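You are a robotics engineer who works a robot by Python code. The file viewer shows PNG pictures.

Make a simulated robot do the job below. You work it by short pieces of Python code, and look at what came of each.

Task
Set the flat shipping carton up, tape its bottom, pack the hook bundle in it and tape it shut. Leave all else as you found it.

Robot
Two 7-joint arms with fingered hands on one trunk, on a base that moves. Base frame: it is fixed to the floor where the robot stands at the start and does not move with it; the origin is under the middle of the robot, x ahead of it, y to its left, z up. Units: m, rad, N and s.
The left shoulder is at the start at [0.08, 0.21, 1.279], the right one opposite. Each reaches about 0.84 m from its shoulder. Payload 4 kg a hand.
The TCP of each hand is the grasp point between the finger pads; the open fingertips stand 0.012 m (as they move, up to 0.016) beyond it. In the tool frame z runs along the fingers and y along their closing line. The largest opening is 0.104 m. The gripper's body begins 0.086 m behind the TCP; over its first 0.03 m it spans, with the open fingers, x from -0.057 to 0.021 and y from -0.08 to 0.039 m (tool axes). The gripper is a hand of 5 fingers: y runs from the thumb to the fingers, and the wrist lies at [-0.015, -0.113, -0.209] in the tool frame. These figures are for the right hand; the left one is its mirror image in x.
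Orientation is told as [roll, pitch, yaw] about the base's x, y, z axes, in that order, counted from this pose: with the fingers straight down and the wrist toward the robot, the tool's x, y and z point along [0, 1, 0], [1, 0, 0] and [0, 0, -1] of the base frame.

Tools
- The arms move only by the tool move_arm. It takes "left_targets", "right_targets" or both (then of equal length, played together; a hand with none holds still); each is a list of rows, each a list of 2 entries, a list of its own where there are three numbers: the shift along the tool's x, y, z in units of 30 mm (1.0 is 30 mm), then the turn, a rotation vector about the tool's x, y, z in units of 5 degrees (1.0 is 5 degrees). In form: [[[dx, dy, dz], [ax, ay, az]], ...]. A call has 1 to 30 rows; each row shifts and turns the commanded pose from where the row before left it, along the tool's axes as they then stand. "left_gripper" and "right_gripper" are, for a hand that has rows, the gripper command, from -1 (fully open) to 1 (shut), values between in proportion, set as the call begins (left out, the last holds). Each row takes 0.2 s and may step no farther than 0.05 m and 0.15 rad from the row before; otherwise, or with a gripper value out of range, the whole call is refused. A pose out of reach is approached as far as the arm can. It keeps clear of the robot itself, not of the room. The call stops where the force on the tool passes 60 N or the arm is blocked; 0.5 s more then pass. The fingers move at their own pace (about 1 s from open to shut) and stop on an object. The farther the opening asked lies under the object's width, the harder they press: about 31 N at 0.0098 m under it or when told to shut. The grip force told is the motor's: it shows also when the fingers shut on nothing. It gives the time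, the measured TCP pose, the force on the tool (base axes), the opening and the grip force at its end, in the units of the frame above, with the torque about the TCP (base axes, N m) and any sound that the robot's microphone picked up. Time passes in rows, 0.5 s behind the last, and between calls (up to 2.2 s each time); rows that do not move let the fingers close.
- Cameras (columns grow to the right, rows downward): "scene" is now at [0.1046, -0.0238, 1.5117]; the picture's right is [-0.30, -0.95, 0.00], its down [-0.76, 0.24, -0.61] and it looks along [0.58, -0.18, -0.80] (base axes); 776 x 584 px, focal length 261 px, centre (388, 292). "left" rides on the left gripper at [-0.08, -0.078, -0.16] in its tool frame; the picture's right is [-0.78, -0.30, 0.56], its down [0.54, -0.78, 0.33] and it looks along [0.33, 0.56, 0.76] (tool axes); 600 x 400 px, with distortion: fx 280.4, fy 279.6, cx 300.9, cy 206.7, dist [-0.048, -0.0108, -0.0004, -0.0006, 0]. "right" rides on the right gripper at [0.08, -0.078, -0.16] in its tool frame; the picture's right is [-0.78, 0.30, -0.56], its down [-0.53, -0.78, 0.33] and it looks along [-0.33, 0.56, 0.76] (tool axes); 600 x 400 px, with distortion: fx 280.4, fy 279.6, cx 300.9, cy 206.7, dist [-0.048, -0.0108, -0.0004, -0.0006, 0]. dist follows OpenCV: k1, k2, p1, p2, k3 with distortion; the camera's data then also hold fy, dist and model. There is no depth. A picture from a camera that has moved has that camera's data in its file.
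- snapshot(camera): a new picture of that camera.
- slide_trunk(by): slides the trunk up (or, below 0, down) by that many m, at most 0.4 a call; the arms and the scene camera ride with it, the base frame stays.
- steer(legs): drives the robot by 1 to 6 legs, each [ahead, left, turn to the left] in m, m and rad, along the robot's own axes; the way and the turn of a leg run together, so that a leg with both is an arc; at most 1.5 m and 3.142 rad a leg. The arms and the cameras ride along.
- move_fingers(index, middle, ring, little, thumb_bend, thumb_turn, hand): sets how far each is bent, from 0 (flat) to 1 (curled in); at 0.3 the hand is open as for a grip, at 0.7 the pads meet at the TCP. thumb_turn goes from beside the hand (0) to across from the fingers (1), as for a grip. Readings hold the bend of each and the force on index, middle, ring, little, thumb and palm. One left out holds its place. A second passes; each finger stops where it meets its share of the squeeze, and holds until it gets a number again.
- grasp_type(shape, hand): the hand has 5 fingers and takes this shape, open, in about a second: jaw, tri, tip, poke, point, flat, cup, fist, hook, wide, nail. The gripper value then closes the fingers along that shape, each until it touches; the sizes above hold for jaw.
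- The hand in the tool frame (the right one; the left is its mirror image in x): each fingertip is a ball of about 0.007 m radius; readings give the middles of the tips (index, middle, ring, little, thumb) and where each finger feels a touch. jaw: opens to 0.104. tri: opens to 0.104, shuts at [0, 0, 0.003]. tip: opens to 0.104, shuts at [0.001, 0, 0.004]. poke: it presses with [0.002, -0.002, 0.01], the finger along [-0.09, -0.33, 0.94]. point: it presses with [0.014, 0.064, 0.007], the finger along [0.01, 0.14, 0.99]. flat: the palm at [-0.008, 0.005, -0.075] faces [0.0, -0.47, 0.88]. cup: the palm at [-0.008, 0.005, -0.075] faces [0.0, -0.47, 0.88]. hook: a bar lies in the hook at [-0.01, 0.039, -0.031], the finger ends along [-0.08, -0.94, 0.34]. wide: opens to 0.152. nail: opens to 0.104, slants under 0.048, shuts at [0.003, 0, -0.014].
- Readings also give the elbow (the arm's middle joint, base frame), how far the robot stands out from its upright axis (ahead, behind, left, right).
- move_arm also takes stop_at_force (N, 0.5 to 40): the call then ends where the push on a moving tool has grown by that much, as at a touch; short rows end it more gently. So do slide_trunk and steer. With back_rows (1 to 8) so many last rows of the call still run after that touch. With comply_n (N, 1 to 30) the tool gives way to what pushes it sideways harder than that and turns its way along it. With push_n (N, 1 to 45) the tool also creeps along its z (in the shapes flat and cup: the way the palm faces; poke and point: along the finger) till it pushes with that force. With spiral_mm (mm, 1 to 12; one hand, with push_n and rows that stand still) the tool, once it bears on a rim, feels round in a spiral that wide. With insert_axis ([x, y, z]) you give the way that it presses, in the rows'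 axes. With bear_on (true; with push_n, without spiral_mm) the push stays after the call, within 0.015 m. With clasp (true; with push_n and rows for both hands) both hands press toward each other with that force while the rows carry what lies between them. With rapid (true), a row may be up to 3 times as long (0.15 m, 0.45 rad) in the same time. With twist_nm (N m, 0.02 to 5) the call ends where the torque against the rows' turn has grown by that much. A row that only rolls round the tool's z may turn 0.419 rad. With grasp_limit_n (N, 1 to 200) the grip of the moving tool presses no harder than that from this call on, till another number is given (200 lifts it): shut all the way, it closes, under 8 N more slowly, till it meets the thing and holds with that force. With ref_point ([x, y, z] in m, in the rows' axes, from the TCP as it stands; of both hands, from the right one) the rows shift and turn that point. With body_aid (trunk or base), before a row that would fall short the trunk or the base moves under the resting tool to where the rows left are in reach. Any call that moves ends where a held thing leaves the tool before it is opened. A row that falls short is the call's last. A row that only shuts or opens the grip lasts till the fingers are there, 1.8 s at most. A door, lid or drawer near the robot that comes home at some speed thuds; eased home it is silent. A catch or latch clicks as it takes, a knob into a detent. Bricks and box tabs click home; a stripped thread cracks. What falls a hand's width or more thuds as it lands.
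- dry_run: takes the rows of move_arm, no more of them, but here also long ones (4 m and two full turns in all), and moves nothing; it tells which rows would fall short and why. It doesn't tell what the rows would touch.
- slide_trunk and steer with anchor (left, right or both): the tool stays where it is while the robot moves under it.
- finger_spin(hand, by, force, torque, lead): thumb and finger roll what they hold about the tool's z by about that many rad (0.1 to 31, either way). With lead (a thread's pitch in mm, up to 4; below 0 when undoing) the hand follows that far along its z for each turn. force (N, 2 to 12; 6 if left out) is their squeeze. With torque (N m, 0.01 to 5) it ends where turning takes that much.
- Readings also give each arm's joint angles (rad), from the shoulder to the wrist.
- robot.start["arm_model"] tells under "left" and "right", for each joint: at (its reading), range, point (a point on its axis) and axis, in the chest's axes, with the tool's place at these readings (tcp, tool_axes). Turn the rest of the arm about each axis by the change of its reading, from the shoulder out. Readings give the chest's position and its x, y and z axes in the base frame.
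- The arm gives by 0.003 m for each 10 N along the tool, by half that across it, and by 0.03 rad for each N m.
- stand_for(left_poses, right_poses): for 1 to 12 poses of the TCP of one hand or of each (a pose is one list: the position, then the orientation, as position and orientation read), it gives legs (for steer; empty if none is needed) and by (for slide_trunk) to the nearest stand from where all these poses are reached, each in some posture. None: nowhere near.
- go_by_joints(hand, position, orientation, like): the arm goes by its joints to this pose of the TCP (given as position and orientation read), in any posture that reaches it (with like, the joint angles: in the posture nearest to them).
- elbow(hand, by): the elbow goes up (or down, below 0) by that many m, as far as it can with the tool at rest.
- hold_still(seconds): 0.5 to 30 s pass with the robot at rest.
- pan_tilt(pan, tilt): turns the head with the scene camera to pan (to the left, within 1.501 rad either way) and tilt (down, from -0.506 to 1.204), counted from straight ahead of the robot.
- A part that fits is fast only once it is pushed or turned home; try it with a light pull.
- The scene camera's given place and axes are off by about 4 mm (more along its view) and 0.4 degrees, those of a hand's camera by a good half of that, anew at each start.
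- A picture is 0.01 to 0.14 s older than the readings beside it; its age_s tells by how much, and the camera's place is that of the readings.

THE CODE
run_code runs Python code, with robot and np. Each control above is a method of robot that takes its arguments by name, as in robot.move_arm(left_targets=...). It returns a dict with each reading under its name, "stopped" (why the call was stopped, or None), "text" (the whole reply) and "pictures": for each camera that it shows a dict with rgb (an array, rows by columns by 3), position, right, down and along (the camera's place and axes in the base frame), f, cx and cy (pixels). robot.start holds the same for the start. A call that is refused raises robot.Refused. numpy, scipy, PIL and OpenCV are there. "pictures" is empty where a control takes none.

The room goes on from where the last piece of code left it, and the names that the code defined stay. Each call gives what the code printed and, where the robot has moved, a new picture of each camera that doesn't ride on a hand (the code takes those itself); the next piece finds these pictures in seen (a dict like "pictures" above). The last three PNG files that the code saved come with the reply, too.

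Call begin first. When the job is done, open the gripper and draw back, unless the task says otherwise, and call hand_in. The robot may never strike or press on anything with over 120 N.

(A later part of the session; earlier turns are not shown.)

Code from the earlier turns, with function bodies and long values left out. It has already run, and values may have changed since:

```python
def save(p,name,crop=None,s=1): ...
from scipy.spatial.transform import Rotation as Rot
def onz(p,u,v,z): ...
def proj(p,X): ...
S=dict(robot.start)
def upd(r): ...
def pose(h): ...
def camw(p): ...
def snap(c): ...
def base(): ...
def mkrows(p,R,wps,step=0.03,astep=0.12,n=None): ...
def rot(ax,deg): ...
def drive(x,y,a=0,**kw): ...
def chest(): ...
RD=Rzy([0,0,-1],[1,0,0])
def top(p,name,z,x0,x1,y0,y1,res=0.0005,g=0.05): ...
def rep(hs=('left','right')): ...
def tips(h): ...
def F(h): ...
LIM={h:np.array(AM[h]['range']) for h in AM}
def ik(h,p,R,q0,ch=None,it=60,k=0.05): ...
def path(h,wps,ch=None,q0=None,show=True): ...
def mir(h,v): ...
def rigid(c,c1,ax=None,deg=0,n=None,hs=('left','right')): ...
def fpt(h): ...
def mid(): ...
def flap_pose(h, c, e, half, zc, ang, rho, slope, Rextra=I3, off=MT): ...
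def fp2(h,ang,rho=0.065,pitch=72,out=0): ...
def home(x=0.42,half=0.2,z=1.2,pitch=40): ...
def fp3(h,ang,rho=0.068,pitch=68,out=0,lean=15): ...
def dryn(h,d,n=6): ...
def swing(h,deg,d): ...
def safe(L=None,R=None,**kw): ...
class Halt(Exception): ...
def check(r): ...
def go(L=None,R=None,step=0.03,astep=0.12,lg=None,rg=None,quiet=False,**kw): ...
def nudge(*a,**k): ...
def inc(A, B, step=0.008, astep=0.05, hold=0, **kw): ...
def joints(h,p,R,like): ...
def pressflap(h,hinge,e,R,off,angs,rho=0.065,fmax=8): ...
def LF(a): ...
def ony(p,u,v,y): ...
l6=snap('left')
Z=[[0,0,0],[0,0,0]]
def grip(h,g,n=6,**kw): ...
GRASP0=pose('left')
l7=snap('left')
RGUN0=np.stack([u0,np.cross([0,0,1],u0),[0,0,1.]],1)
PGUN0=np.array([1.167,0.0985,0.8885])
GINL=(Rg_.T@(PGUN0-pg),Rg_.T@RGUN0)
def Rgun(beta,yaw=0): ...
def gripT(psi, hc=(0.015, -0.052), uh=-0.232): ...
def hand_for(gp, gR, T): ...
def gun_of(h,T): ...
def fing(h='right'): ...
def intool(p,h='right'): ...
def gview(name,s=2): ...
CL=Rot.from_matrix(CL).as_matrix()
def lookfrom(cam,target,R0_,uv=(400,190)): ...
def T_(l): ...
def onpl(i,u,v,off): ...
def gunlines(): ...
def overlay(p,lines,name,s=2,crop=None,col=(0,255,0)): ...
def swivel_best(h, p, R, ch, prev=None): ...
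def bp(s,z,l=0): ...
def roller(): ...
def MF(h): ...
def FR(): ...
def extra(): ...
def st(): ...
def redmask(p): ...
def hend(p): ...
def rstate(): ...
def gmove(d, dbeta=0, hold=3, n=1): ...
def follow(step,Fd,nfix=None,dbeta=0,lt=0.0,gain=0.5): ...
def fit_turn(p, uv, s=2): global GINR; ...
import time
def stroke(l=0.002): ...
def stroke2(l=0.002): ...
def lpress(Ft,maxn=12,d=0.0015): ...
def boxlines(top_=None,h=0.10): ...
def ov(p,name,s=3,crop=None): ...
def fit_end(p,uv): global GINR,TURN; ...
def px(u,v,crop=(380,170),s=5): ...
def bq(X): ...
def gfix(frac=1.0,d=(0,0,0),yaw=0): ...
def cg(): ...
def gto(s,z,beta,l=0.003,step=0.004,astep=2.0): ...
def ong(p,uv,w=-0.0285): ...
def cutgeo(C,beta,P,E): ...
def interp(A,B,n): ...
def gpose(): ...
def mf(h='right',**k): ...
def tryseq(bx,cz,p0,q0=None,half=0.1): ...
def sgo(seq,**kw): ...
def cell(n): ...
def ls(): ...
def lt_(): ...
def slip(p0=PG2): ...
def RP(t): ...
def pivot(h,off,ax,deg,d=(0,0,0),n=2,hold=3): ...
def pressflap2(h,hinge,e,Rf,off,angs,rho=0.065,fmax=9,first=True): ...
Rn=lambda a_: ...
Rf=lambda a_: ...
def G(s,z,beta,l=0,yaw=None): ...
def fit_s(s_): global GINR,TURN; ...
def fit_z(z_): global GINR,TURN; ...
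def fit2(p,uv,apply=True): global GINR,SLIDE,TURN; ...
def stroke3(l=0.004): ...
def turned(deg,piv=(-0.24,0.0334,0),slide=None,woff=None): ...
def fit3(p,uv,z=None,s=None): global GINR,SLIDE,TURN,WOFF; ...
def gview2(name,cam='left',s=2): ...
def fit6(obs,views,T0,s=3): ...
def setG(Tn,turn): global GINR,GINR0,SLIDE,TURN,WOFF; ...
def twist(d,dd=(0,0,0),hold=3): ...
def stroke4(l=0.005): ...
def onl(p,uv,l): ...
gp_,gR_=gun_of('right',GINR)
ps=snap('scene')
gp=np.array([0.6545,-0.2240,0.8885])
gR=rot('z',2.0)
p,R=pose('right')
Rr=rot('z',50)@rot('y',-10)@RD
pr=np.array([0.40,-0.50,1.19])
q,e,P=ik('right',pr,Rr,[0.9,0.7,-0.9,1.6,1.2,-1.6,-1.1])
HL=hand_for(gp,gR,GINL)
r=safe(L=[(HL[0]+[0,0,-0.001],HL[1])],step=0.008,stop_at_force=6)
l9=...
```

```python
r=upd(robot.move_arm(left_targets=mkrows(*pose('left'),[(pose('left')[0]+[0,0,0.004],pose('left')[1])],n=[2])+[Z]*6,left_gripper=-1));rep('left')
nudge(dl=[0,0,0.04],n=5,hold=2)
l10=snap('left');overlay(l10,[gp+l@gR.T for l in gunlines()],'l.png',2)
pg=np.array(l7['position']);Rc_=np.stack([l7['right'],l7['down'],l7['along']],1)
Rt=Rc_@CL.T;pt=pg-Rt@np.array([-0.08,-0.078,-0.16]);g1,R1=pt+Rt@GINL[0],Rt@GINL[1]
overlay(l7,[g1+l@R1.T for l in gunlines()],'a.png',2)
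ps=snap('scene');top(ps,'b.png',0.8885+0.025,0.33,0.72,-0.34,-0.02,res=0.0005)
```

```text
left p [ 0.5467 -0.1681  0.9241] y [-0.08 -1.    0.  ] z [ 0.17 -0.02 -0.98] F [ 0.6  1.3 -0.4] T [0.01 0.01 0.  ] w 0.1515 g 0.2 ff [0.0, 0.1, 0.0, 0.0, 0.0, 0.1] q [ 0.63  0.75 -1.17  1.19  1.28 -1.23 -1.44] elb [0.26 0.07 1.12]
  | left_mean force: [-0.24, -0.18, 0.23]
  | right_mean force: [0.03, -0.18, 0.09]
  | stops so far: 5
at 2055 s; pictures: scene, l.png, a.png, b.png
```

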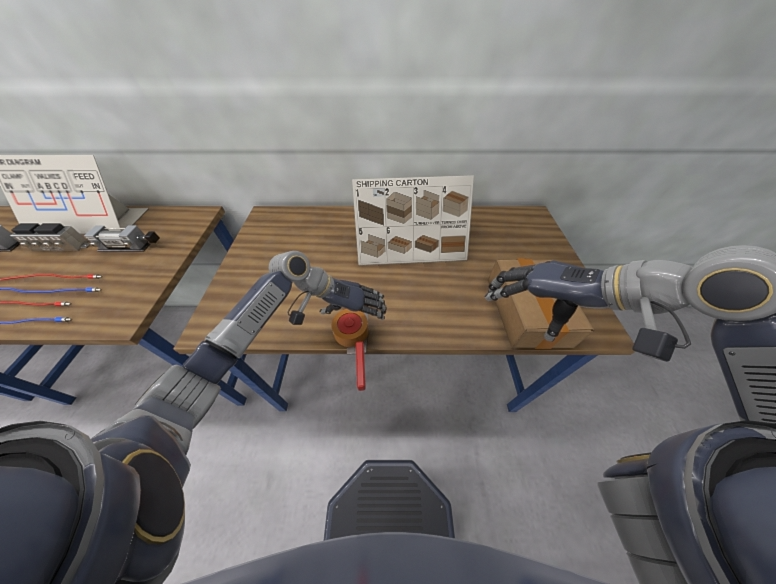

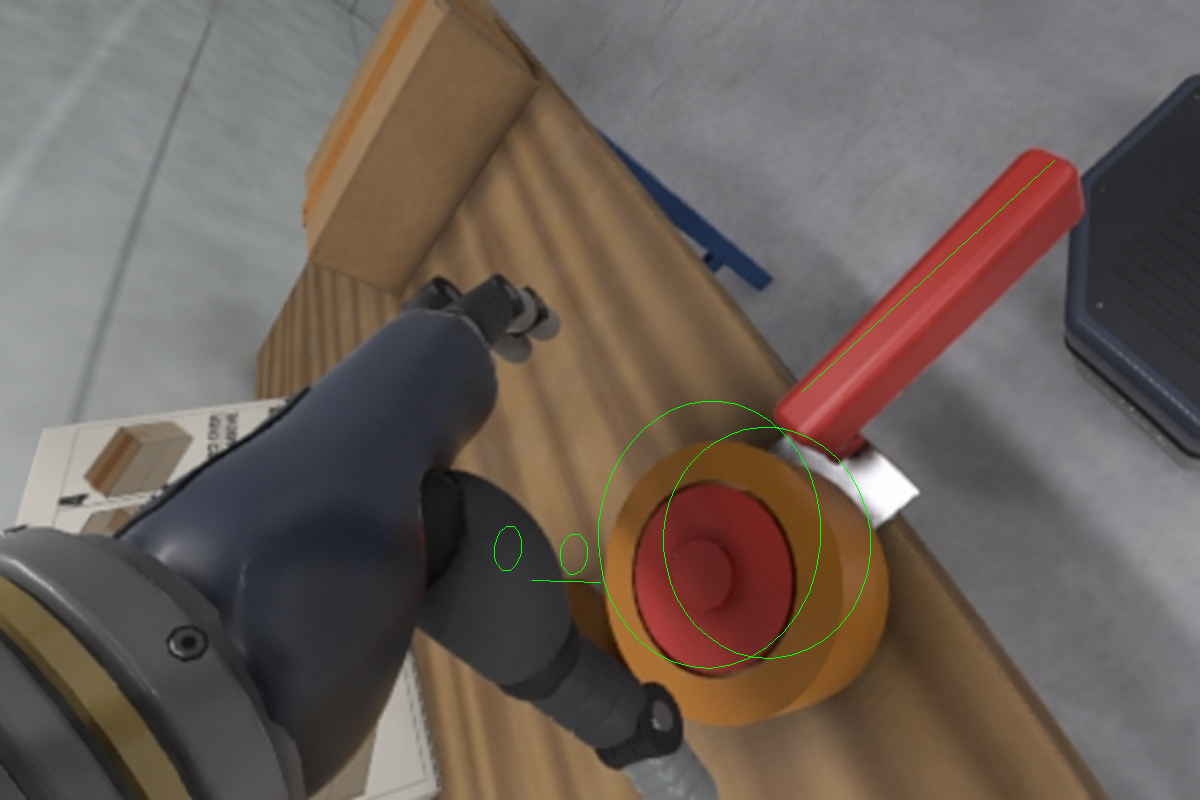

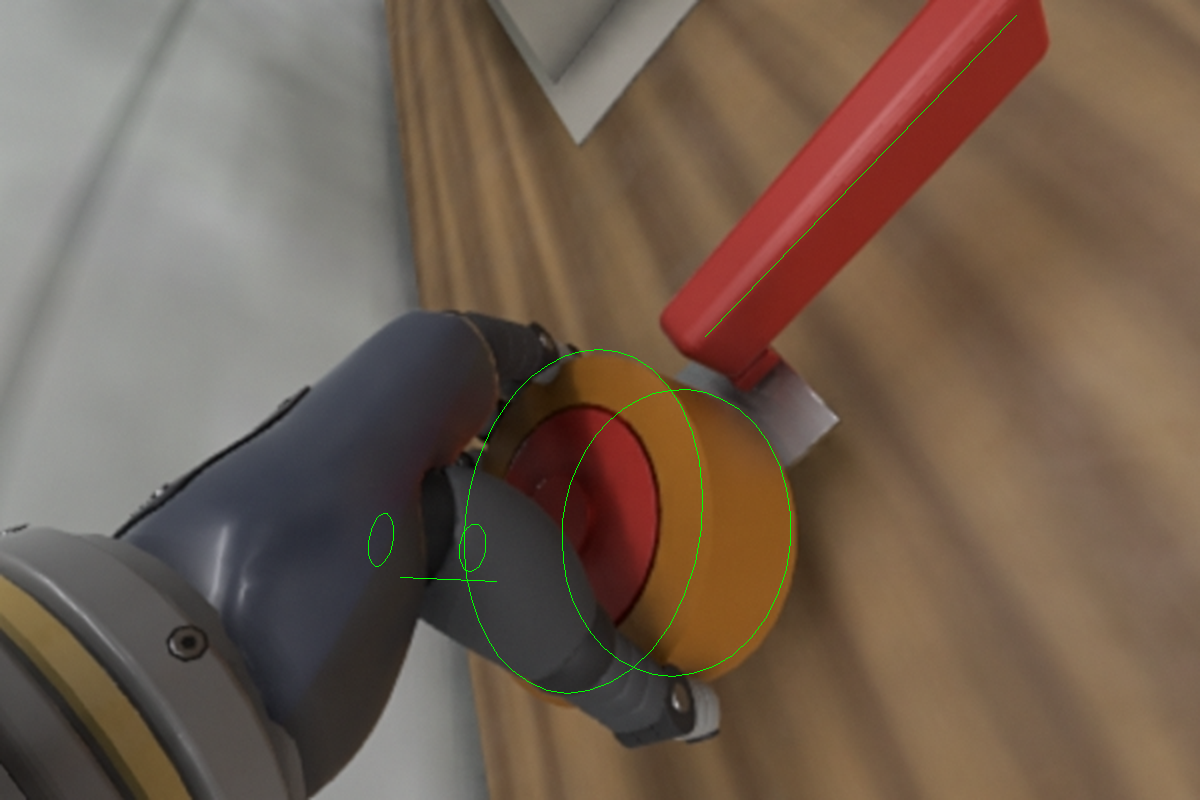

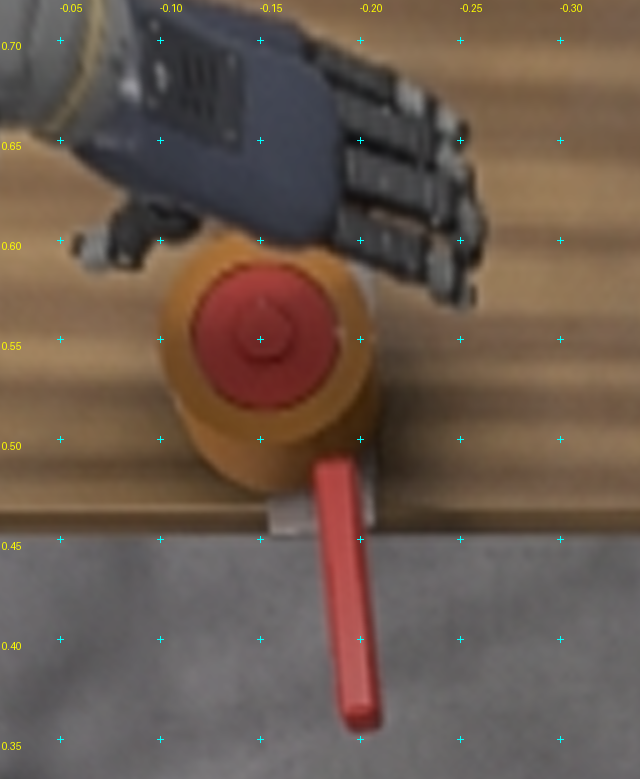

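```python
a=onz(l10,800/2,410/2,0.905);b_=onz(l10,1047/2,170/2,0.905);u=(a-b_)/np.linalg.norm(a-b_);print(np.degrees(np.arctan2(u[1],u[0])),onz(l10,701/2,576/2,0.919))
gR=rot('z',6.2);RC=np.array([0.5512,-0.1520,0.8885]);gp=RC-gR@[-0.1052,0.0604,0]
overlay(l10,[gp+l@gR.T for l in gunlines()],'a.png',2)
H0=hand_for(gp,gR,GINL);Rl_=rot('x',-8)@H0[1];pl_=H0[0]+[0.001,0.012,0.002]
safe(L=[(pl_+[0,0,0.06],Rl_)],step=0.015,quiet=True)
r=safe(L=[(pl_,Rl_)],step=0.008,stop_at_force=5)
print(tips('left').round(3))
if r and not r['stopped']:
    grip('left',1,10,grasp_limit_n=22)
    print(tips('left').round(3),S['left_fingertips'],S['left_bend'])
l9=snap('left');overlay(l9,[gp+l@gR.T for l in gunlines()],'l.png',2)
```

```text
4.51529187076319 [ 0.5507 -0.1466  0.919 ]
left p [ 0.5521 -0.1413  0.8936] y [-0.   -0.99  0.14] z [ 0.17 -0.14 -0.98] F [-0.3 -0.5  0. ] T [ 0.01 -0.02  0.04] w 0.1515 g 0.1 ff [0.1, 0.2, 0.0, 0.0, 0.1, 0.0] q [ 0.68  0.68 -1.09  1.04  1.39 -1.19 -1.64] elb [0.23 0.07 1.11]
  | stops so far: 5
[[ 0.544 -0.222  0.918]
 [ 0.561 -0.222  0.92 ]
 [ 0.577 -0.222  0.927]
 [ 0.591 -0.213  0.95 ]
 [ 0.549 -0.057  0.896]]
left p [ 0.552  -0.1409  0.894 ] y [-0.   -0.99  0.13] z [ 0.18 -0.13 -0.98] F [-0.7  1.   1. ] T [ 0.05 -0.02 -0.06] w 0.1199 g 22.5 ff [9.7, 7.1, 0.8, 0.0, 18.4, 0.1] q [ 0.68  0.68 -1.09  1.04  1.39 -1.2  -1.64] elb [0.24 0.07 1.11]
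  | left_mean force: [-0.18, 0.27, 0.08]
  | left_touch: [[-0.0051, 0.065, -0.0143], [0.0117, 0.062, -0.001], [0.0252, 0.0587, -0.009], -, [-0.0019, -0.0398, -0.0272]]
  | right_mean force: [-0.02, 0.02, -0.03]
  | stops so far: 5
[[ 0.545 -0.21   0.908]
 [ 0.562 -0.207  0.905]
 [ 0.579 -0.203  0.91 ]
 [ 0.59  -0.199  0.931]
 [ 0.553 -0.091  0.883]] [[-0.0064, 0.0699, -0.0055], [0.0104, 0.0666, 0.0002], [0.0282, 0.0635, -0.0027], [0.0429, 0.0622, -0.022], [0.0, -0.0508, 0.0041]] [0.25, 0.26, 0.27, 0.23, 0.33, 0.98]
at 2063 s; pictures: scene, a.png, l.png
```

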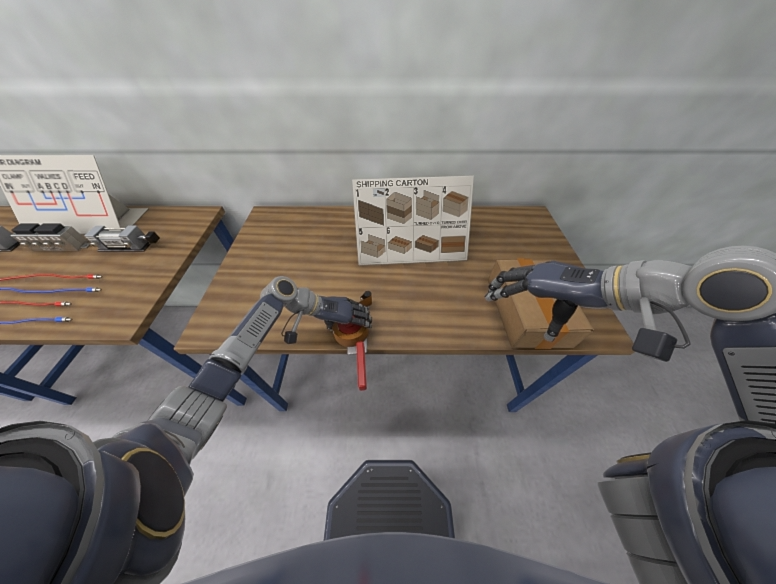

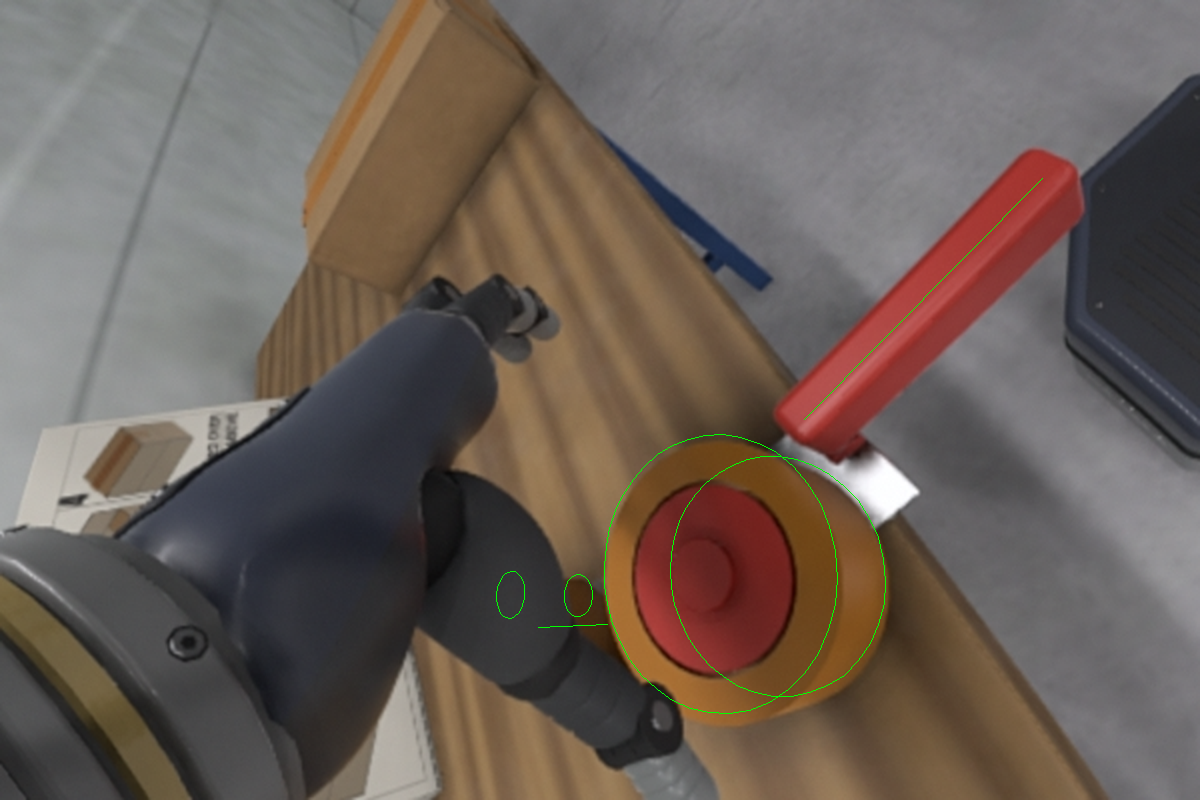

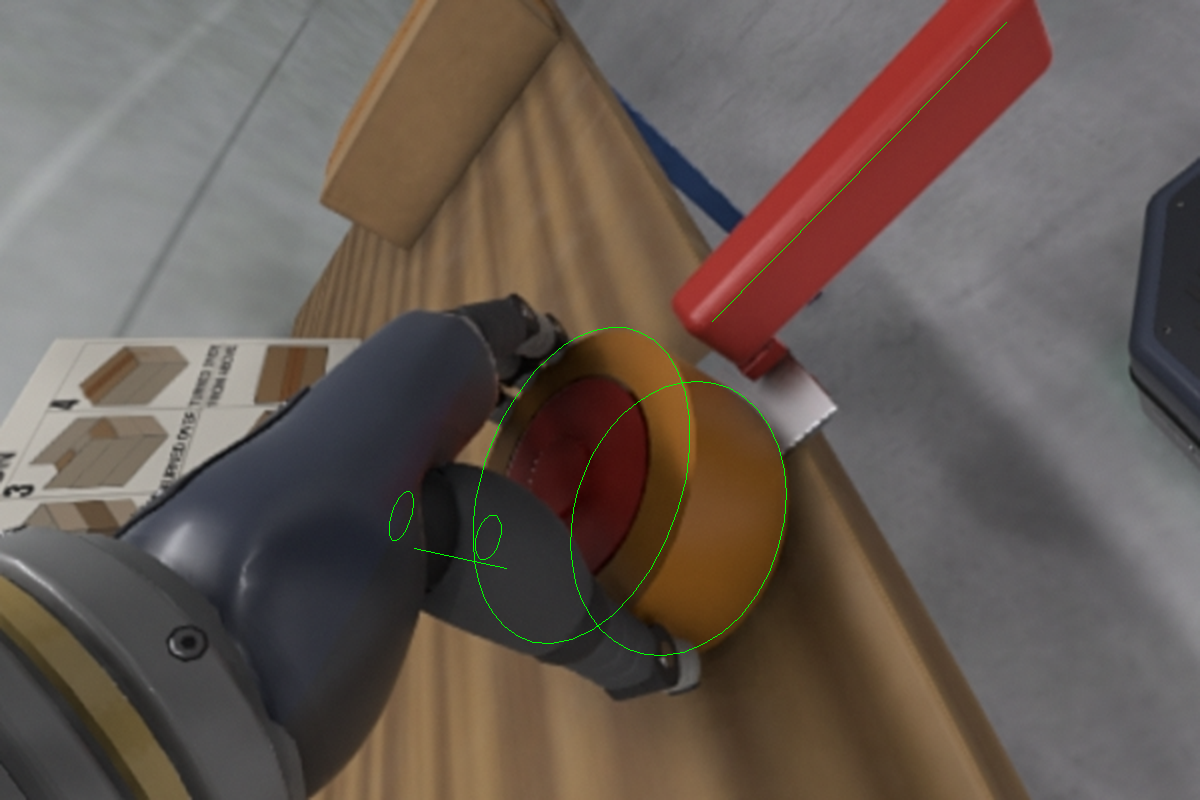

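```python
grip('left',-1,6)
Rl_=rot('x',-4)@H0[1];pl_=H0[0]+[0.001,0.015,-0.003]
r=safe(L=[(pl_,Rl_)],step=0.004,astep=0.03,stop_at_force=5)
if r and not r['stopped']:
    grip('left',1,10,grasp_limit_n=22)
    print(tips('left').round(3),S['left_bend'])
    GRASP1=pose('left');GINL1=(GRASP1[1].T@(gp-GRASP1[0]),GRASP1[1].T@gR)
    for i in range(4):
        nudge(dl=[0,0,0.004],n=2,hold=3);print(MF('left').round(1),S['left_gripper_width'],S['left_finger forces'])
    l9=snap('left');g1,R1=gun_of('left',GINL1);overlay(l9,[g1+l@R1.T for l in gunlines()],'l.png',2)
```

```text
left p [ 0.5522 -0.1411  0.8938] y [-0.   -0.99  0.14] z [ 0.18 -0.13 -0.98] F [-0.5 -0.7  0.3] T [0.01 0.01 0.02] w 0.1513 g 0.0 ff [0.1, 0.0, 0.1, 0.0, 0.0, 0.0] q [ 0.68  0.68 -1.09  1.04  1.39 -1.19 -1.64] elb [0.24 0.07 1.11]
  | left_mean force: [-0.15, 0.2, 0.12]
  | right_mean force: [-0.05, 0.04, 0.13]
  | stops so far: 5
left p [ 0.5521 -0.1361  0.8864] y [-0.   -1.    0.07] z [ 0.17 -0.07 -0.98] F [-1.  -0.4  0.6] T [ 0.02 -0.04 -0.03] w 0.1513 g 0.0 ff [0.0, 0.0, 0.0, 0.1, 0.0, 0.1] q [ 0.68  0.69 -1.11  1.06  1.33 -1.18 -1.6 ] elb [0.24 0.07 1.11]
  | stops so far: 5
left p [ 0.5512 -0.1391  0.8876] y [ 0.   -1.    0.08] z [ 0.17 -0.08 -0.98] F [-1.1 -1.3  3.5] T [-0.15  0.01  0.08] w 0.1045 g 22.4 ff [11.5, 5.6, 0.1, 0.0, 14.5, 0.1] q [ 0.68  0.69 -1.11  1.06  1.34 -1.18 -1.6 ] elb [0.24 0.07 1.11]
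  | left_mean force: [-0.43, -1.0, 1.67]
  | left_touch: [[-0.0059, 0.0619, -0.0236], [0.0101, 0.0601, -0.0013], -, -, [0.0012, -0.0444, 0.0032]]
  | right_mean force: [0.11, -0.02, -0.17]
  | stops so far: 5
[[ 0.545 -0.208  0.897]
 [ 0.563 -0.203  0.895]
 [ 0.577 -0.205  0.902]
 [ 0.591 -0.198  0.922]
 [ 0.551 -0.088  0.881]] [0.25, 0.27, 0.26, 0.24, 0.38, 0.98]
[-0.1 -0.3 -1.5] 0.1045 [10.7, 6.1, 0.0, 0.0, 16.3, 0.1]
[-0.1  0.  -3.9] 0.1175 [11.0, 5.5, 0.0, 0.1, 17.1, 0.0]
[-0.3 -0.1 -4. ] 0.1175 [11.0, 5.6, 0.1, 0.0, 17.2, 0.1]
[-0.  -0.4 -3.8] 0.1174 [11.1, 5.6, 0.1, 0.0, 17.1, 0.1]
at 2076 s; pictures: scene, l.png
```

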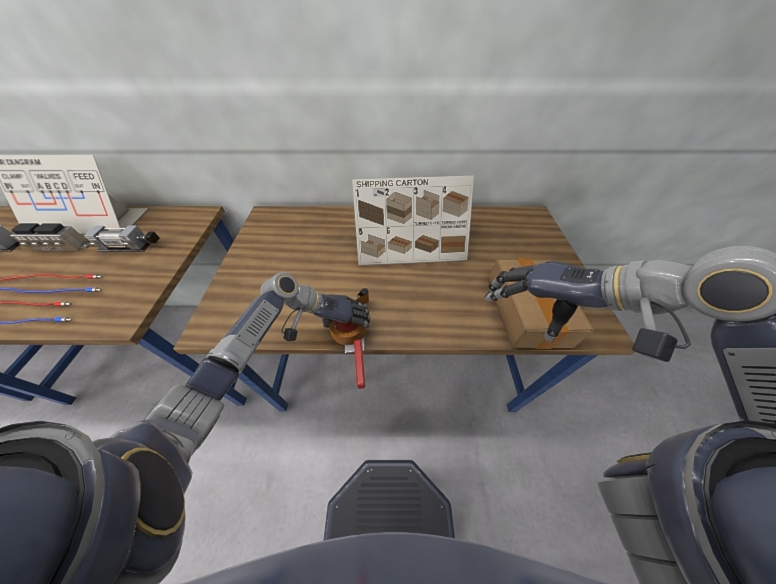

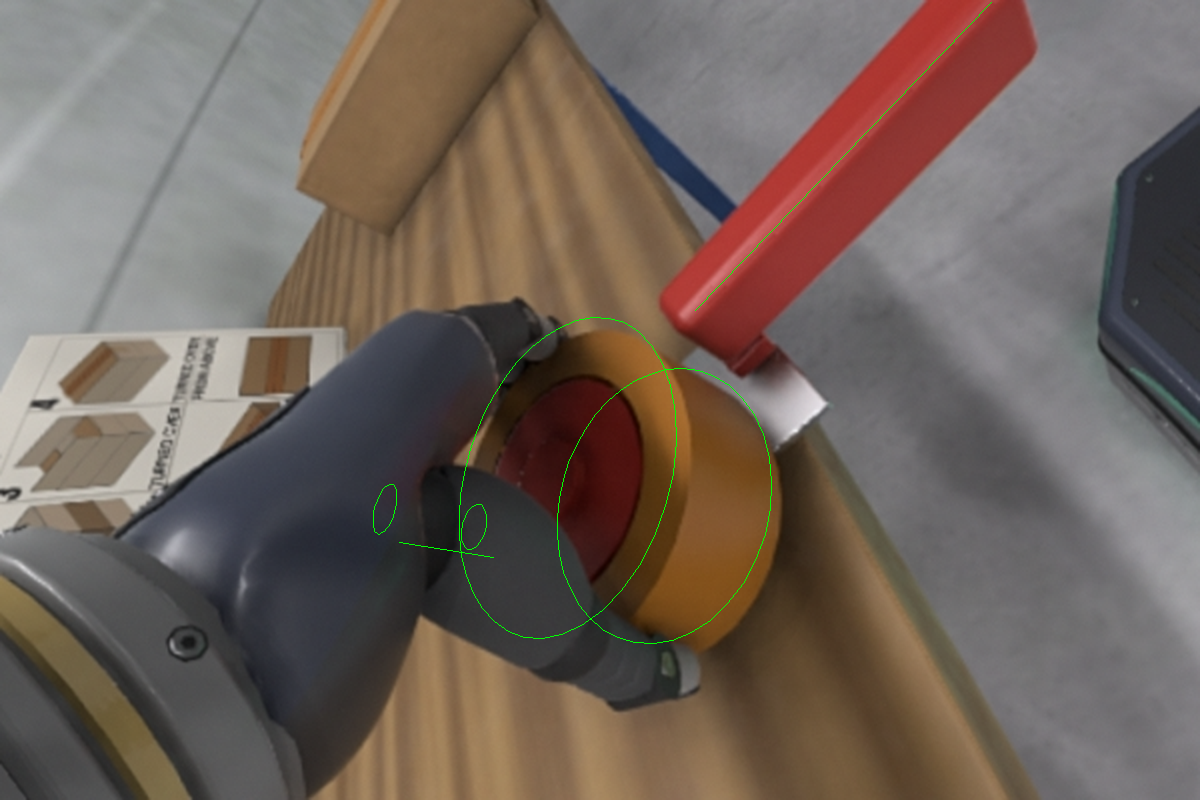

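```python
upd(robot.hold_still(seconds=2));print(MF('left').round(1),S['left_gripper_width'],S['left_finger forces'],S['left_fingertips'])
b=base()
w=hand_for(np.array([0.60,b[1]+0.204,0.8885+0.075])-RGUN0@[-0.1052,0.0604,0],RGUN0,GINL1)
safe(L=[(pose('left')[0]+[0.03,0,0.03],pose('left')[1]),w],step=0.01)
upd(robot.slide_trunk(by=1.32-chest()[0][2]));print(chest()[0],gun_of('left',GINL1)[0])
drive(0.03,-0.06,0);print(S['left_finger forces'],F('left').round(1))
l9=snap('left');g1,R1=gun_of('left',GINL1);overlay(l9,[g1+l@R1.T for l in gunlines()],'l.png',1.5);print(g1)
```

```text
[-0.   0.1 -4.3] 0.1041 [9.9, 6.0, 0.0, 0.0, 15.7, 0.0] [[-0.0056, 0.069, -0.0049], [0.0108, 0.0649, 0.0002], [0.0268, 0.0668, -0.0047], [0.0437, 0.0617, -0.0223], [0.0, -0.0503, 0.0027]]
left p [ 0.5989 -0.0516  0.9635] y [ 0.03 -1.    0.08] z [ 0.17 -0.08 -0.98] F [ 0.2  0.1 -4.3] T [ 0.05 -0.04 -0.01] w 0.1143 g 21.7 ff [17.6, 11.7, 0.0, 0.0, 30.7, 0.0] q [ 0.7   0.9  -1.    0.94  1.45 -1.37 -1.64] elb [0.27 0.1  1.16]
  | left_touch: [[-0.0071, 0.0632, -0.0181], [0.0108, 0.0625, 0.0011], -, -, [-0.0024, -0.0403, -0.027]]
  | stops so far: 5
[ 0.0322 -0.2711  1.3207] [ 0.7105 -0.1118  0.9358]
base [ 0.0316 -0.0591  0.008 ] None
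[18.8, 11.9, 1.3, 0.0, 30.8, 0.0] [-0.3 -0.1 -4. ]
[0.7135 0.1011 0.9355]
at 2085 s; pictures: scene, l.png
```

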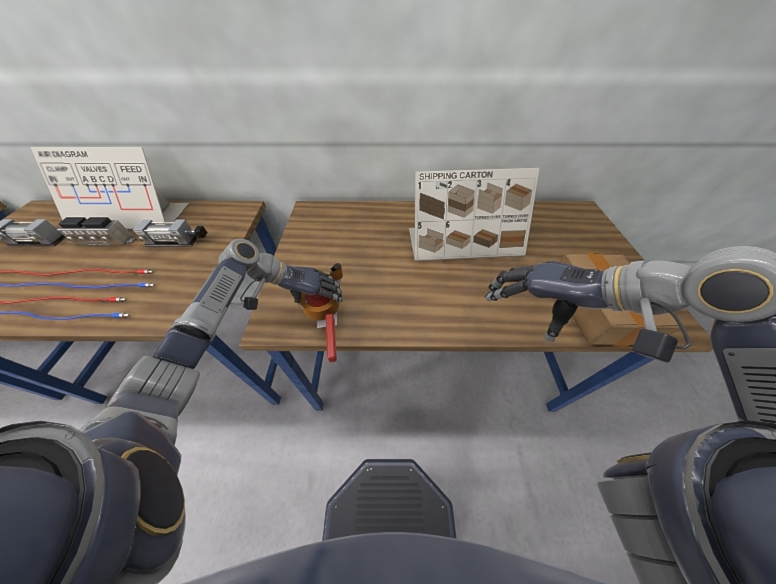

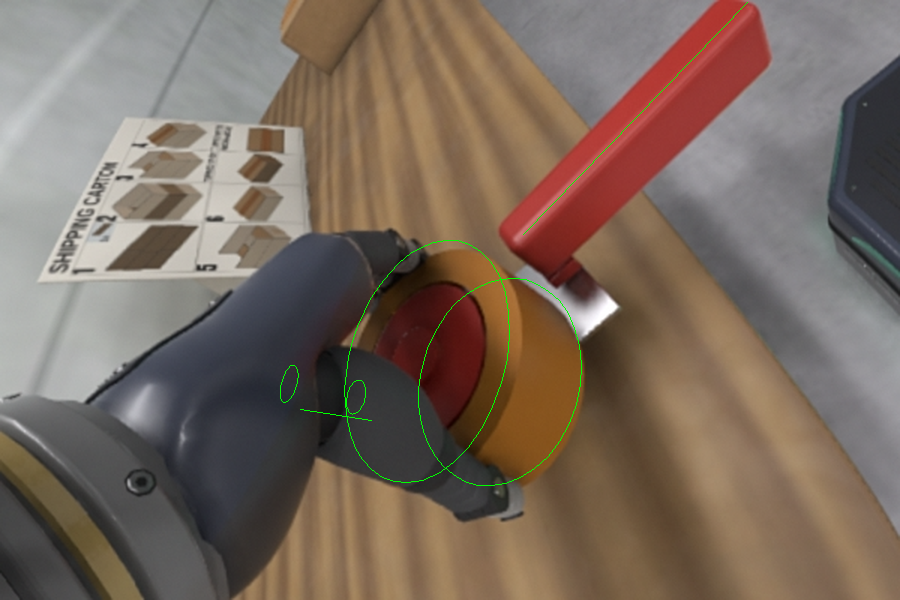

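```python
r=drive(0.41,-0.06,0);print(S['left_finger forces'],F('left').round(1),gun_of('left',GINL1)[0])
w=hand_for(PGUN0+[0,0,0.025],RGUN0,GINL1)
safe(L=[w],step=0.01)
l9=snap('left');g1,R1=gun_of('left',GINL1);overlay(l9,[g1+l@R1.T for l in gunlines()],'l.png',1.5);print(g1)
```

```text
base [ 0.4118 -0.0622  0.005 ] None
[16.2, 10.2, 4.5, 0.0, 29.5, 0.1] [-0.7 -0.2 -4.2] [1.0941 0.1001 0.9363]
left p [1.0531 0.1559 0.9121] y [ 0.03 -1.    0.08] z [ 0.18 -0.07 -0.98] F [ 0.5  0.3 -4.6] T [ 0.09 -0.03  0.02] w 0.1117 g 22.1 ff [15.0, 9.8, 6.3, 0.0, 29.9, 0.0] q [ 0.35  1.12 -0.88  0.27  1.58 -1.31 -1.95] elb [0.73 0.26 1.18]
  | left_touch: [[-0.006, 0.0628, -0.0156], [0.0109, 0.0614, 0.0013], [0.026, 0.0605, -0.0121], -, [-0.0009, -0.0398, -0.0274]]
  | stops so far: 5
[1.1658 0.0975 0.9133]
at 2091 s; pictures: scene, l.png
```

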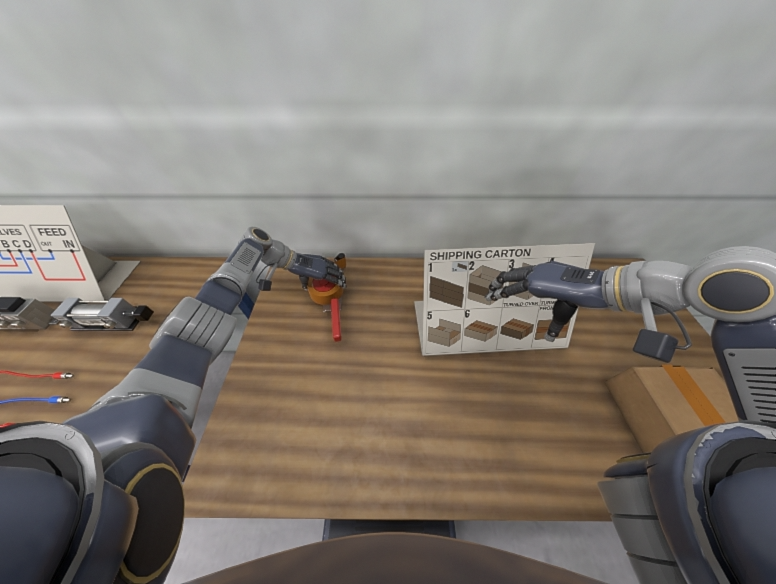

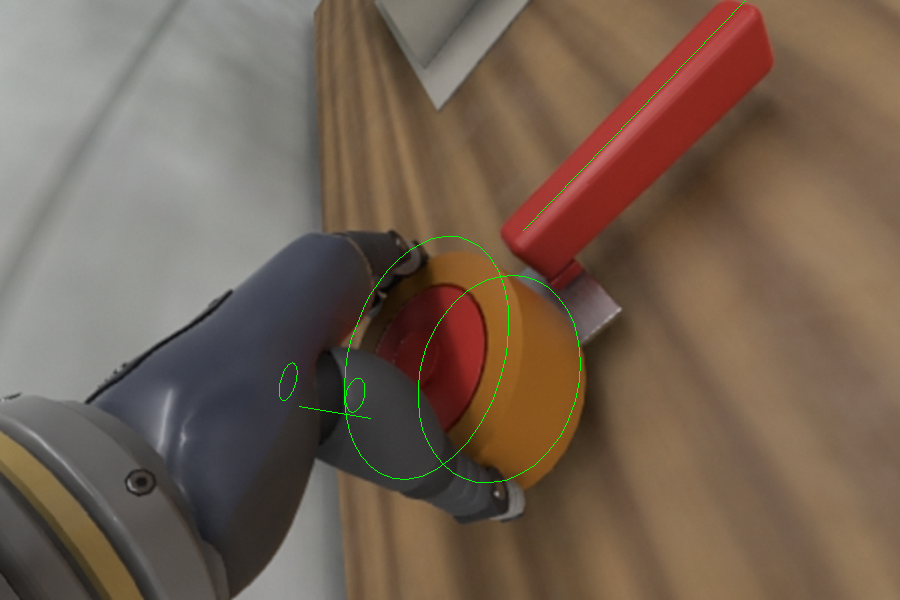

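```python
upd(robot.slide_trunk(by=-0.012));print(pose('left')[0],F('left').round(1))
for i in range(12):
    nudge(dl=[-0.0003,0,-0.0015],hold=3);print(pose('left')[0],MF('left').round(1))
    if MF('left')[2]>-0.8:break
grip('left',-1,7)
nudge(dl=[-0.002,0,0.03],n=5,hold=1);print(S['left_finger forces'],F('left').round(1))
nudge(dl=[-0.02,0,0.08],n=5,hold=2)
l9=snap('left');overlay(l9,[PGUN0+l@RGUN0.T for l in gunlines()],'l.png',1.5)
overlay(l6,[PGUN0+l@RGUN0.T for l in gunlines()],'a.png',1.5)
```

```text
[1.0534 0.158  0.9008] [ 0.1 -0.4 -4.8]
[1.054  0.1568 0.898 ] [-0.1  0.  -4.1]
[1.052  0.1568 0.8971] [-0.4 -0.  -3.5]
[1.0535 0.1567 0.8966] [ 0.2  0.3 -2.5]
[1.0533 0.157  0.8949] [ 0.9  0.4 -1.1]
[1.0524 0.1555 0.8932] [1.1 0.7 0.3]
left p [1.0513 0.1563 0.8936] y [ 0.03 -1.    0.09] z [ 0.16 -0.09 -0.98] F [-0.1  0.1  0.7] T [-0.01 -0.01 -0.03] w 0.1519 g 0.0 ff [0.0, 0.0, 0.1, 0.0, 0.0, 0.1] q [ 0.33  1.13 -0.9   0.2   1.62 -1.32 -1.99] elb [0.74 0.26 1.17]
  | left_mean force: [0.19, -0.03, -0.42]
  | right_mean force: [0.09, 0.07, 0.0]
  | stops so far: 5
[0.1, 0.0, 0.0, 0.0, 0.0, 0.1] [0.5 0.2 0.8]
at 2104 s; pictures: scene, l.png, a.png
```

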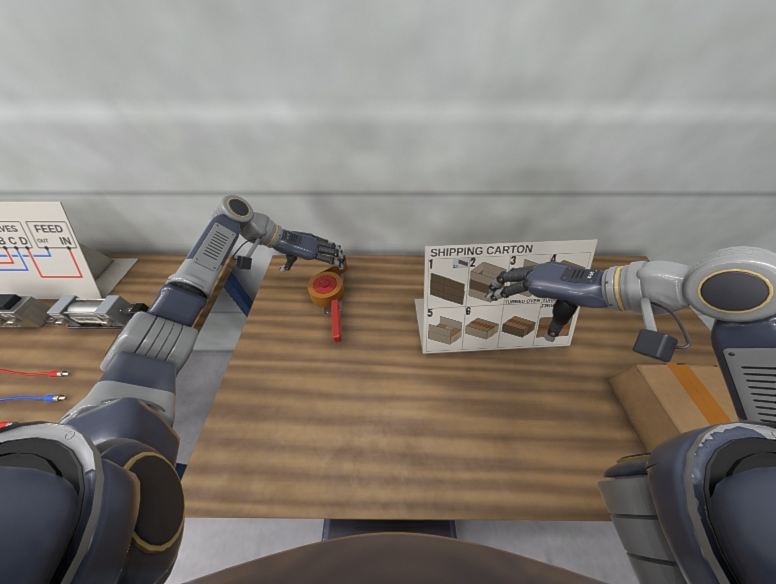

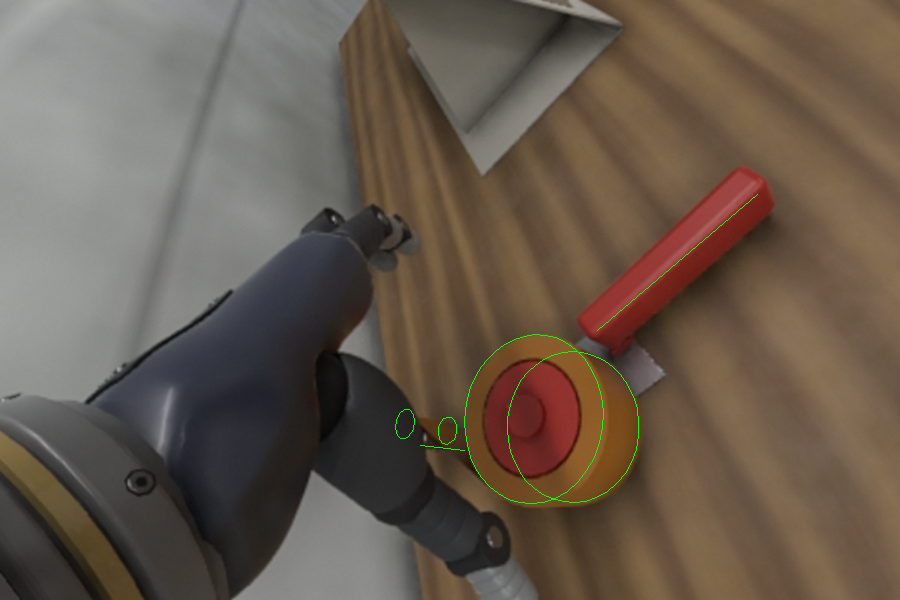

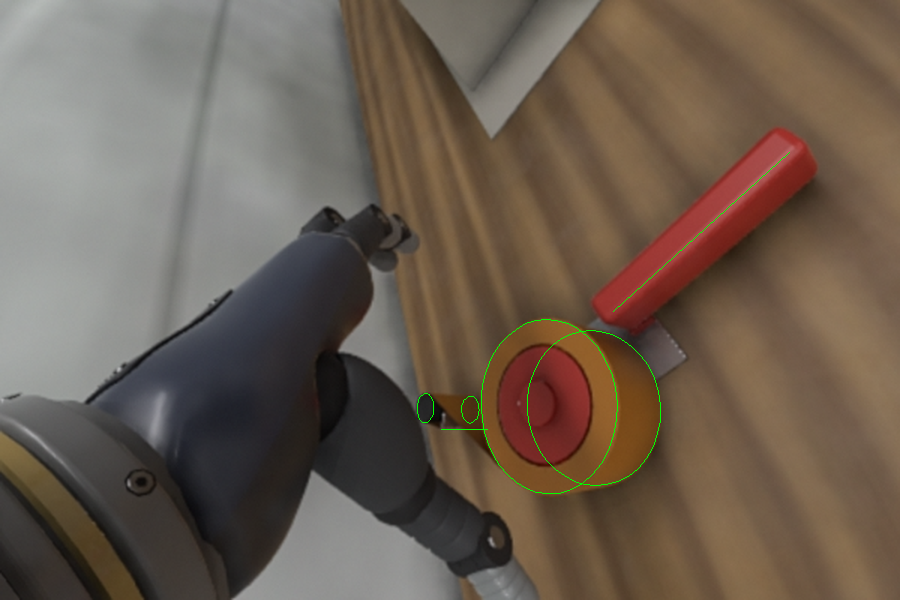

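```python
safe(L=[(np.array([0.83,0.17,1.13]),rot('z',-60)@rot('y',-10)@RD)],step=0.025)
drive(0.1,-0.06,0)
upd(robot.slide_trunk(by=0.06))
drive(0.1,-0.62,0)
print(pose('left')[0],pose('right')[0])
for ch in([0.25,-0.62,1.37,0],[0.3,-0.62,1.37,0]):
    for yw in(100,115,130):
        o=path('right',[(np.array([0.93,-0.82,1.05]),rot('z',yw)@RD)],ch=ch)
```

```text
left p [0.8304 0.1726 1.1308] y [ 0.49 -0.85  0.18] z [ 0.09 -0.15 -0.98] F [0.7 0.1 0. ] T [-0.01 -0.    0.  ] w 0.1519 g 0.0 ff [0.0, 0.1, 0.1, 0.0, 0.0, 0.0] q [ 1.21  0.9  -0.91  1.9   1.53 -1.65 -0.61] elb [0.56 0.37 1.11]
  | stops so far: 5
base [ 0.1066 -0.0605  0.002 ] None
base [ 0.0945 -0.6134 -0.002 ] None
[ 0.5133 -0.3818  1.1906] [ 0.4654 -0.8437  1.2092]
r q [-0.1   1.55 -1.02  0.05  1.64 -1.64 -2.27] err 0.370 margin 0.02 j4 elb [ 0.63 -0.82  1.35] wr [ 0.92 -0.76  1.37]
r q [-0.25  1.56 -1.16  0.05  1.63 -1.8  -2.62] err 0.488 margin 0.02 j4 elb [ 0.62 -0.77  1.36] wr [ 0.9  -0.67  1.37]
r q [-0.4   1.54 -1.3   0.05  1.58 -1.94 -2.98] err 0.588 margin 0.02 j4 elb [ 0.61 -0.73  1.36] wr [ 0.87 -0.58  1.36]
r q [ 0.13  1.41 -0.91  0.05  1.52 -1.62 -2.  ] err 0.083 margin 0.02 j4 elb [ 0.67 -0.88  1.31] wr [ 0.97 -0.89  1.29]
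r q [-0.05  1.49 -1.06  0.05  1.58 -1.76 -2.37] err 0.256 margin 0.02 j4 elb [ 0.68 -0.83  1.34] wr [ 0.97 -0.79  1.33]
r q [-0.2   1.51 -1.21  0.05  1.59 -1.88 -2.72] err 0.369 margin 0.02 j4 elb [ 0.67 -0.79  1.34] wr [ 0.96 -0.69  1.34]
at 2113 s; pictures: scene
```

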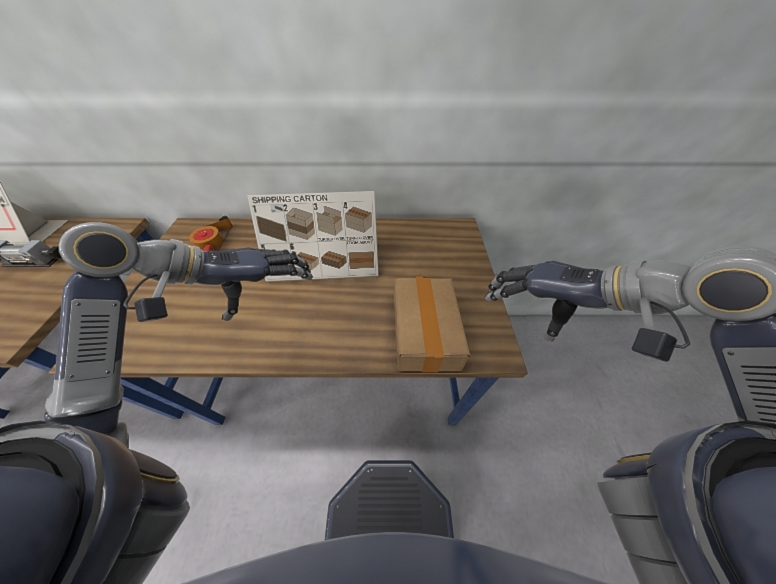

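```python
CR=np.array([[-0.78,0.30,-0.56],[-0.53,-0.78,0.33],[-0.33,0.56,0.76]]).T;CR=Rot.from_matrix(CR).as_matrix()
def camview(p,R,X):
    c=p+R@[0.08,-0.078,-0.16];d=(R@CR).T@(np.array(X)-c);return c,(300.9+280*d[0]/d[2],206.7+280*d[1]/d[2]),d[2]
ch=[0.30,-0.62,1.33,0];tgtw=[0.771,-0.72,0.915];res_=[]
t0=time.time()
for yw in(70,85,100,115):
  for pit in(-20,0,20):
    for rl in(-15,10):
      for X,Y,Zz in((0.92,-0.76,1.02),(0.95,-0.80,1.0),(0.90,-0.72,1.06)):
        R=rot('z',yw)@rot('y',pit)@rot('x',rl)@RD;p=np.array([X,Y,Zz]);c,uv,dz=camview(p,R,tgtw)
        if dz<0.1 or not(300<uv[0]<590 or 10<uv[0]<590 and uv[1]<140) or not(10<uv[1]<390) or c[0]<0.83: continue
        q,e,P=ik('right',p,R,np.array([0.5,1.1,-1.0,0.9,1.5,-1.3,-1.3]),ch)
        if e<0.002: res_.append((round(np.minimum(q-LIM['right'][:,0],LIM['right'][:,1]-q).min(),2),yw,pit,rl,p.tolist(),c.round(2).tolist(),np.round(uv).tolist(),q.round(1).tolist()))
res_.sort(key=lambda x:-x[0])
for x in res_[:10]: print(x)
print(len(res_),time.time()-t0)
```

```text
(np.float64(0.47), 115, 0, -15, [0.92, -0.76, 1.02], [0.85, -0.88, 1.15], [165.0, 104.0], [0.3, 1.2, -1.0, 0.6, 1.6, -1.5, -2.0])
(np.float64(0.44), 100, 0, -15, [0.95, -0.8, 1.0], [0.85, -0.9, 1.13], [135.0, 41.0], [0.4, 1.2, -0.9, 0.5, 1.5, -1.4, -1.9])
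2 0.6239013671875
at 2113 s; pictures: none, as the robot has not moved
```

```python
upd(robot.grasp_type(shape='jaw',hand='left'))
safe(L=[(np.array([0.48,-0.36,1.17]),rot('z',-45)@rot('y',-10)@RD)],quiet=True,grasp_limit_n=200)
drive(0.32,-0.62,0)
upd(robot.slide_trunk(by=1.33-chest()[0][2]))
Rv=rot('z',115)@rot('x',-15)@RD
ok=safe(R=[(np.array([0.84,-0.80,1.12]),rot('z',85)@rot('x',-8)@RD),(np.array([0.94,-0.77,1.02]),Rv)],step=0.025,astep=0.1)
rr=snap('right');save(rr,'r.png',s=2)
print(proj(rr,[0.771,-0.72,0.915]))
```

```text
base [ 0.3173 -0.6171 -0.003 ] None
right p [ 0.9425 -0.7719  1.0179] y [-0.43  0.91 -0.  ] z [ 0.24  0.11 -0.96] F [-0.1  0.9 -0.6] T [-0.01  0.04  0.02] w 0.0992 g 0.1 ff [0.1, 0.0, 0.0, 0.0, 0.0, 0.0] q [ 0.39  1.26 -1.16  0.59  1.75 -1.51 -1.99] elb [ 0.65 -0.95  1.23]
  | stops so far: 5
[[167.5344  81.5069]]
at 2122 s; pictures: scene, r.png
```

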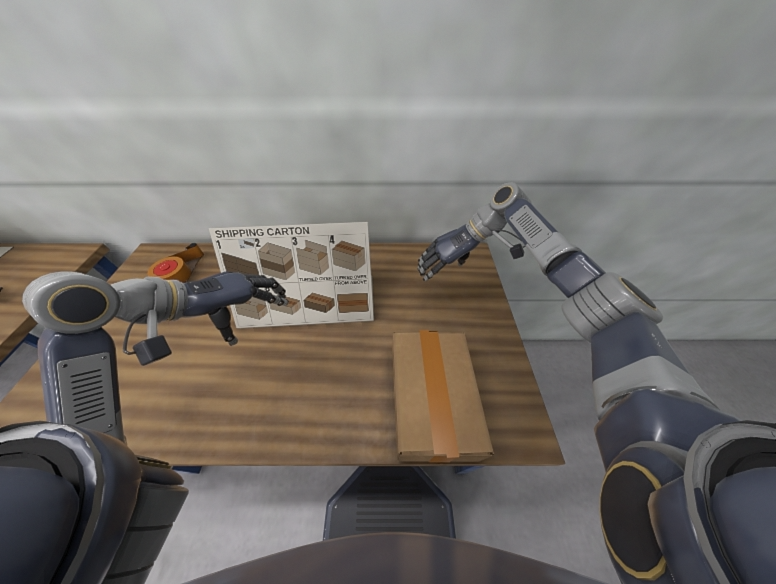

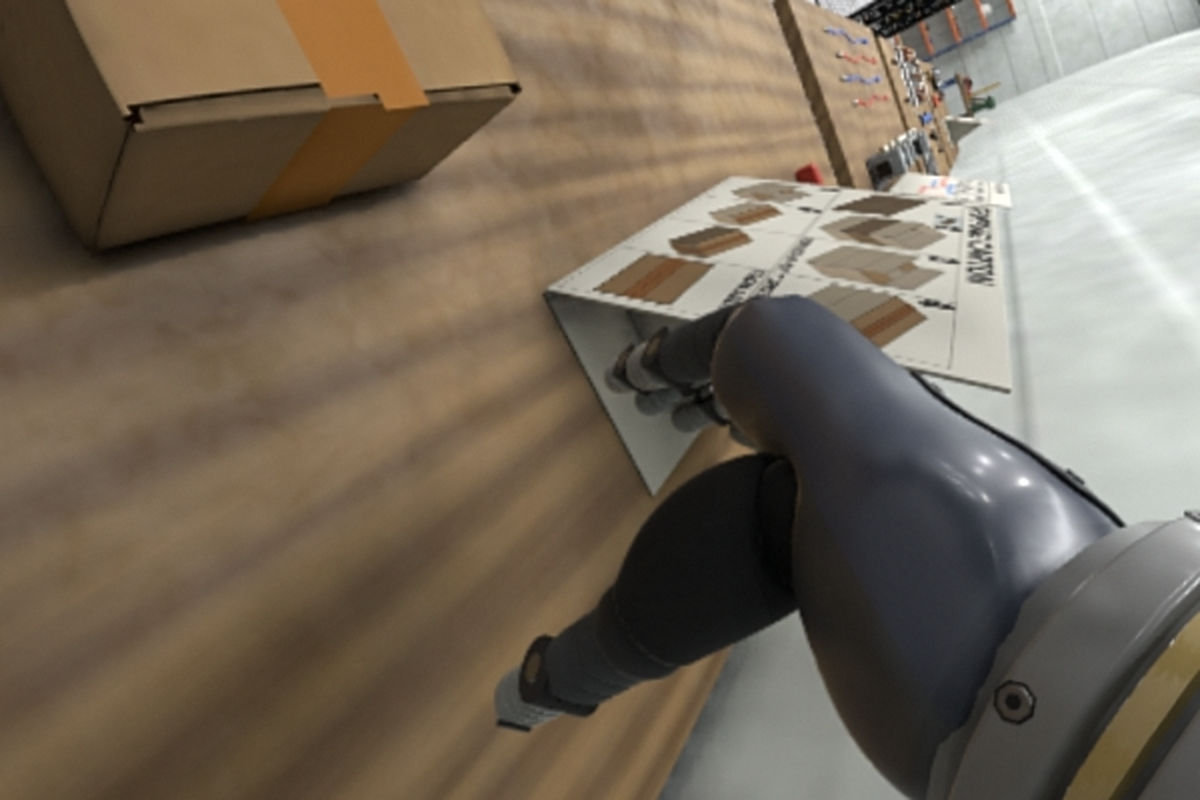

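```python
safe(R=[(np.array([0.86,-0.81,1.14]),rot('z',85)@rot('x',-8)@RD),(np.array([0.72,-0.86,1.17]),rot('z',45)@rot('y',-10)@RD)],step=0.025,astep=0.1,rg=-1.0)
drive(0.0,-0.62,0)
upd(robot.hold_still(seconds=10))
sc=snap('scene');save(sc,'a.png',crop=(350,210,490,370),s=7)
drive(-0.05,-0.25,0)
upd(robot.slide_trunk(by=0.08))
sc=snap('scene');top(sc,'b.png',0.86,0.4,1.4,-1.1,0.45,res=0.0012,g=0.1)
top(camw(robot.start['pictures']['scene']),'c.png',0.86,0.4,1.4,-1.1,0.45,res=0.0012,g=0.1)
rep()
```

```text
right p [ 0.7183 -0.8571  1.1742] y [0.7  0.69 0.17] z [ 0.12  0.12 -0.98] F [-0.   0.4 -0.5] T [-0.03  0.01  0.  ] w 0.0992 g 0.1 ff [0.1, 0.1, 0.0, 0.0, 0.0, 0.0] q [ 1.48  1.13 -1.13  2.1   1.6  -1.37 -0.27] elb [ 0.41 -1.1   1.19]
  | stops so far: 5
base [ 0.0014 -0.6245 -0.003 ] None
base [-0.0519 -0.2568  0.006 ] None
left p [ 0.3347 -0.003   1.2078] y [ 0.7  -0.69  0.18] z [ 0.12 -0.12 -0.98] F [ 0.3 -0.2  0.5] T [ 0.    0.   -0.01] w 0.0965 g 0.1 ff [0.0, 0.0, 0.0, 0.0, 0.0, 0.0] q [ 1.43  0.72 -0.94  2.1   1.36 -1.67 -0.48] elb [0.04 0.14 1.17]
right p [ 0.3462 -0.493   1.2533] y [0.7  0.69 0.17] z [ 0.12  0.12 -0.98] F [-0.4  0.3  0.3] T [-0.03 -0.02  0.02] w 0.0992 g 0.0 ff [0.0, 0.0, 0.0, 0.0, 0.0, 0.0] q [ 1.48  1.13 -1.12  2.09  1.6  -1.37 -0.27] elb [ 0.04 -0.74  1.27]
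  | stops so far: 5
at 2145 s; pictures: scene, a.png, b.png, c.png
```

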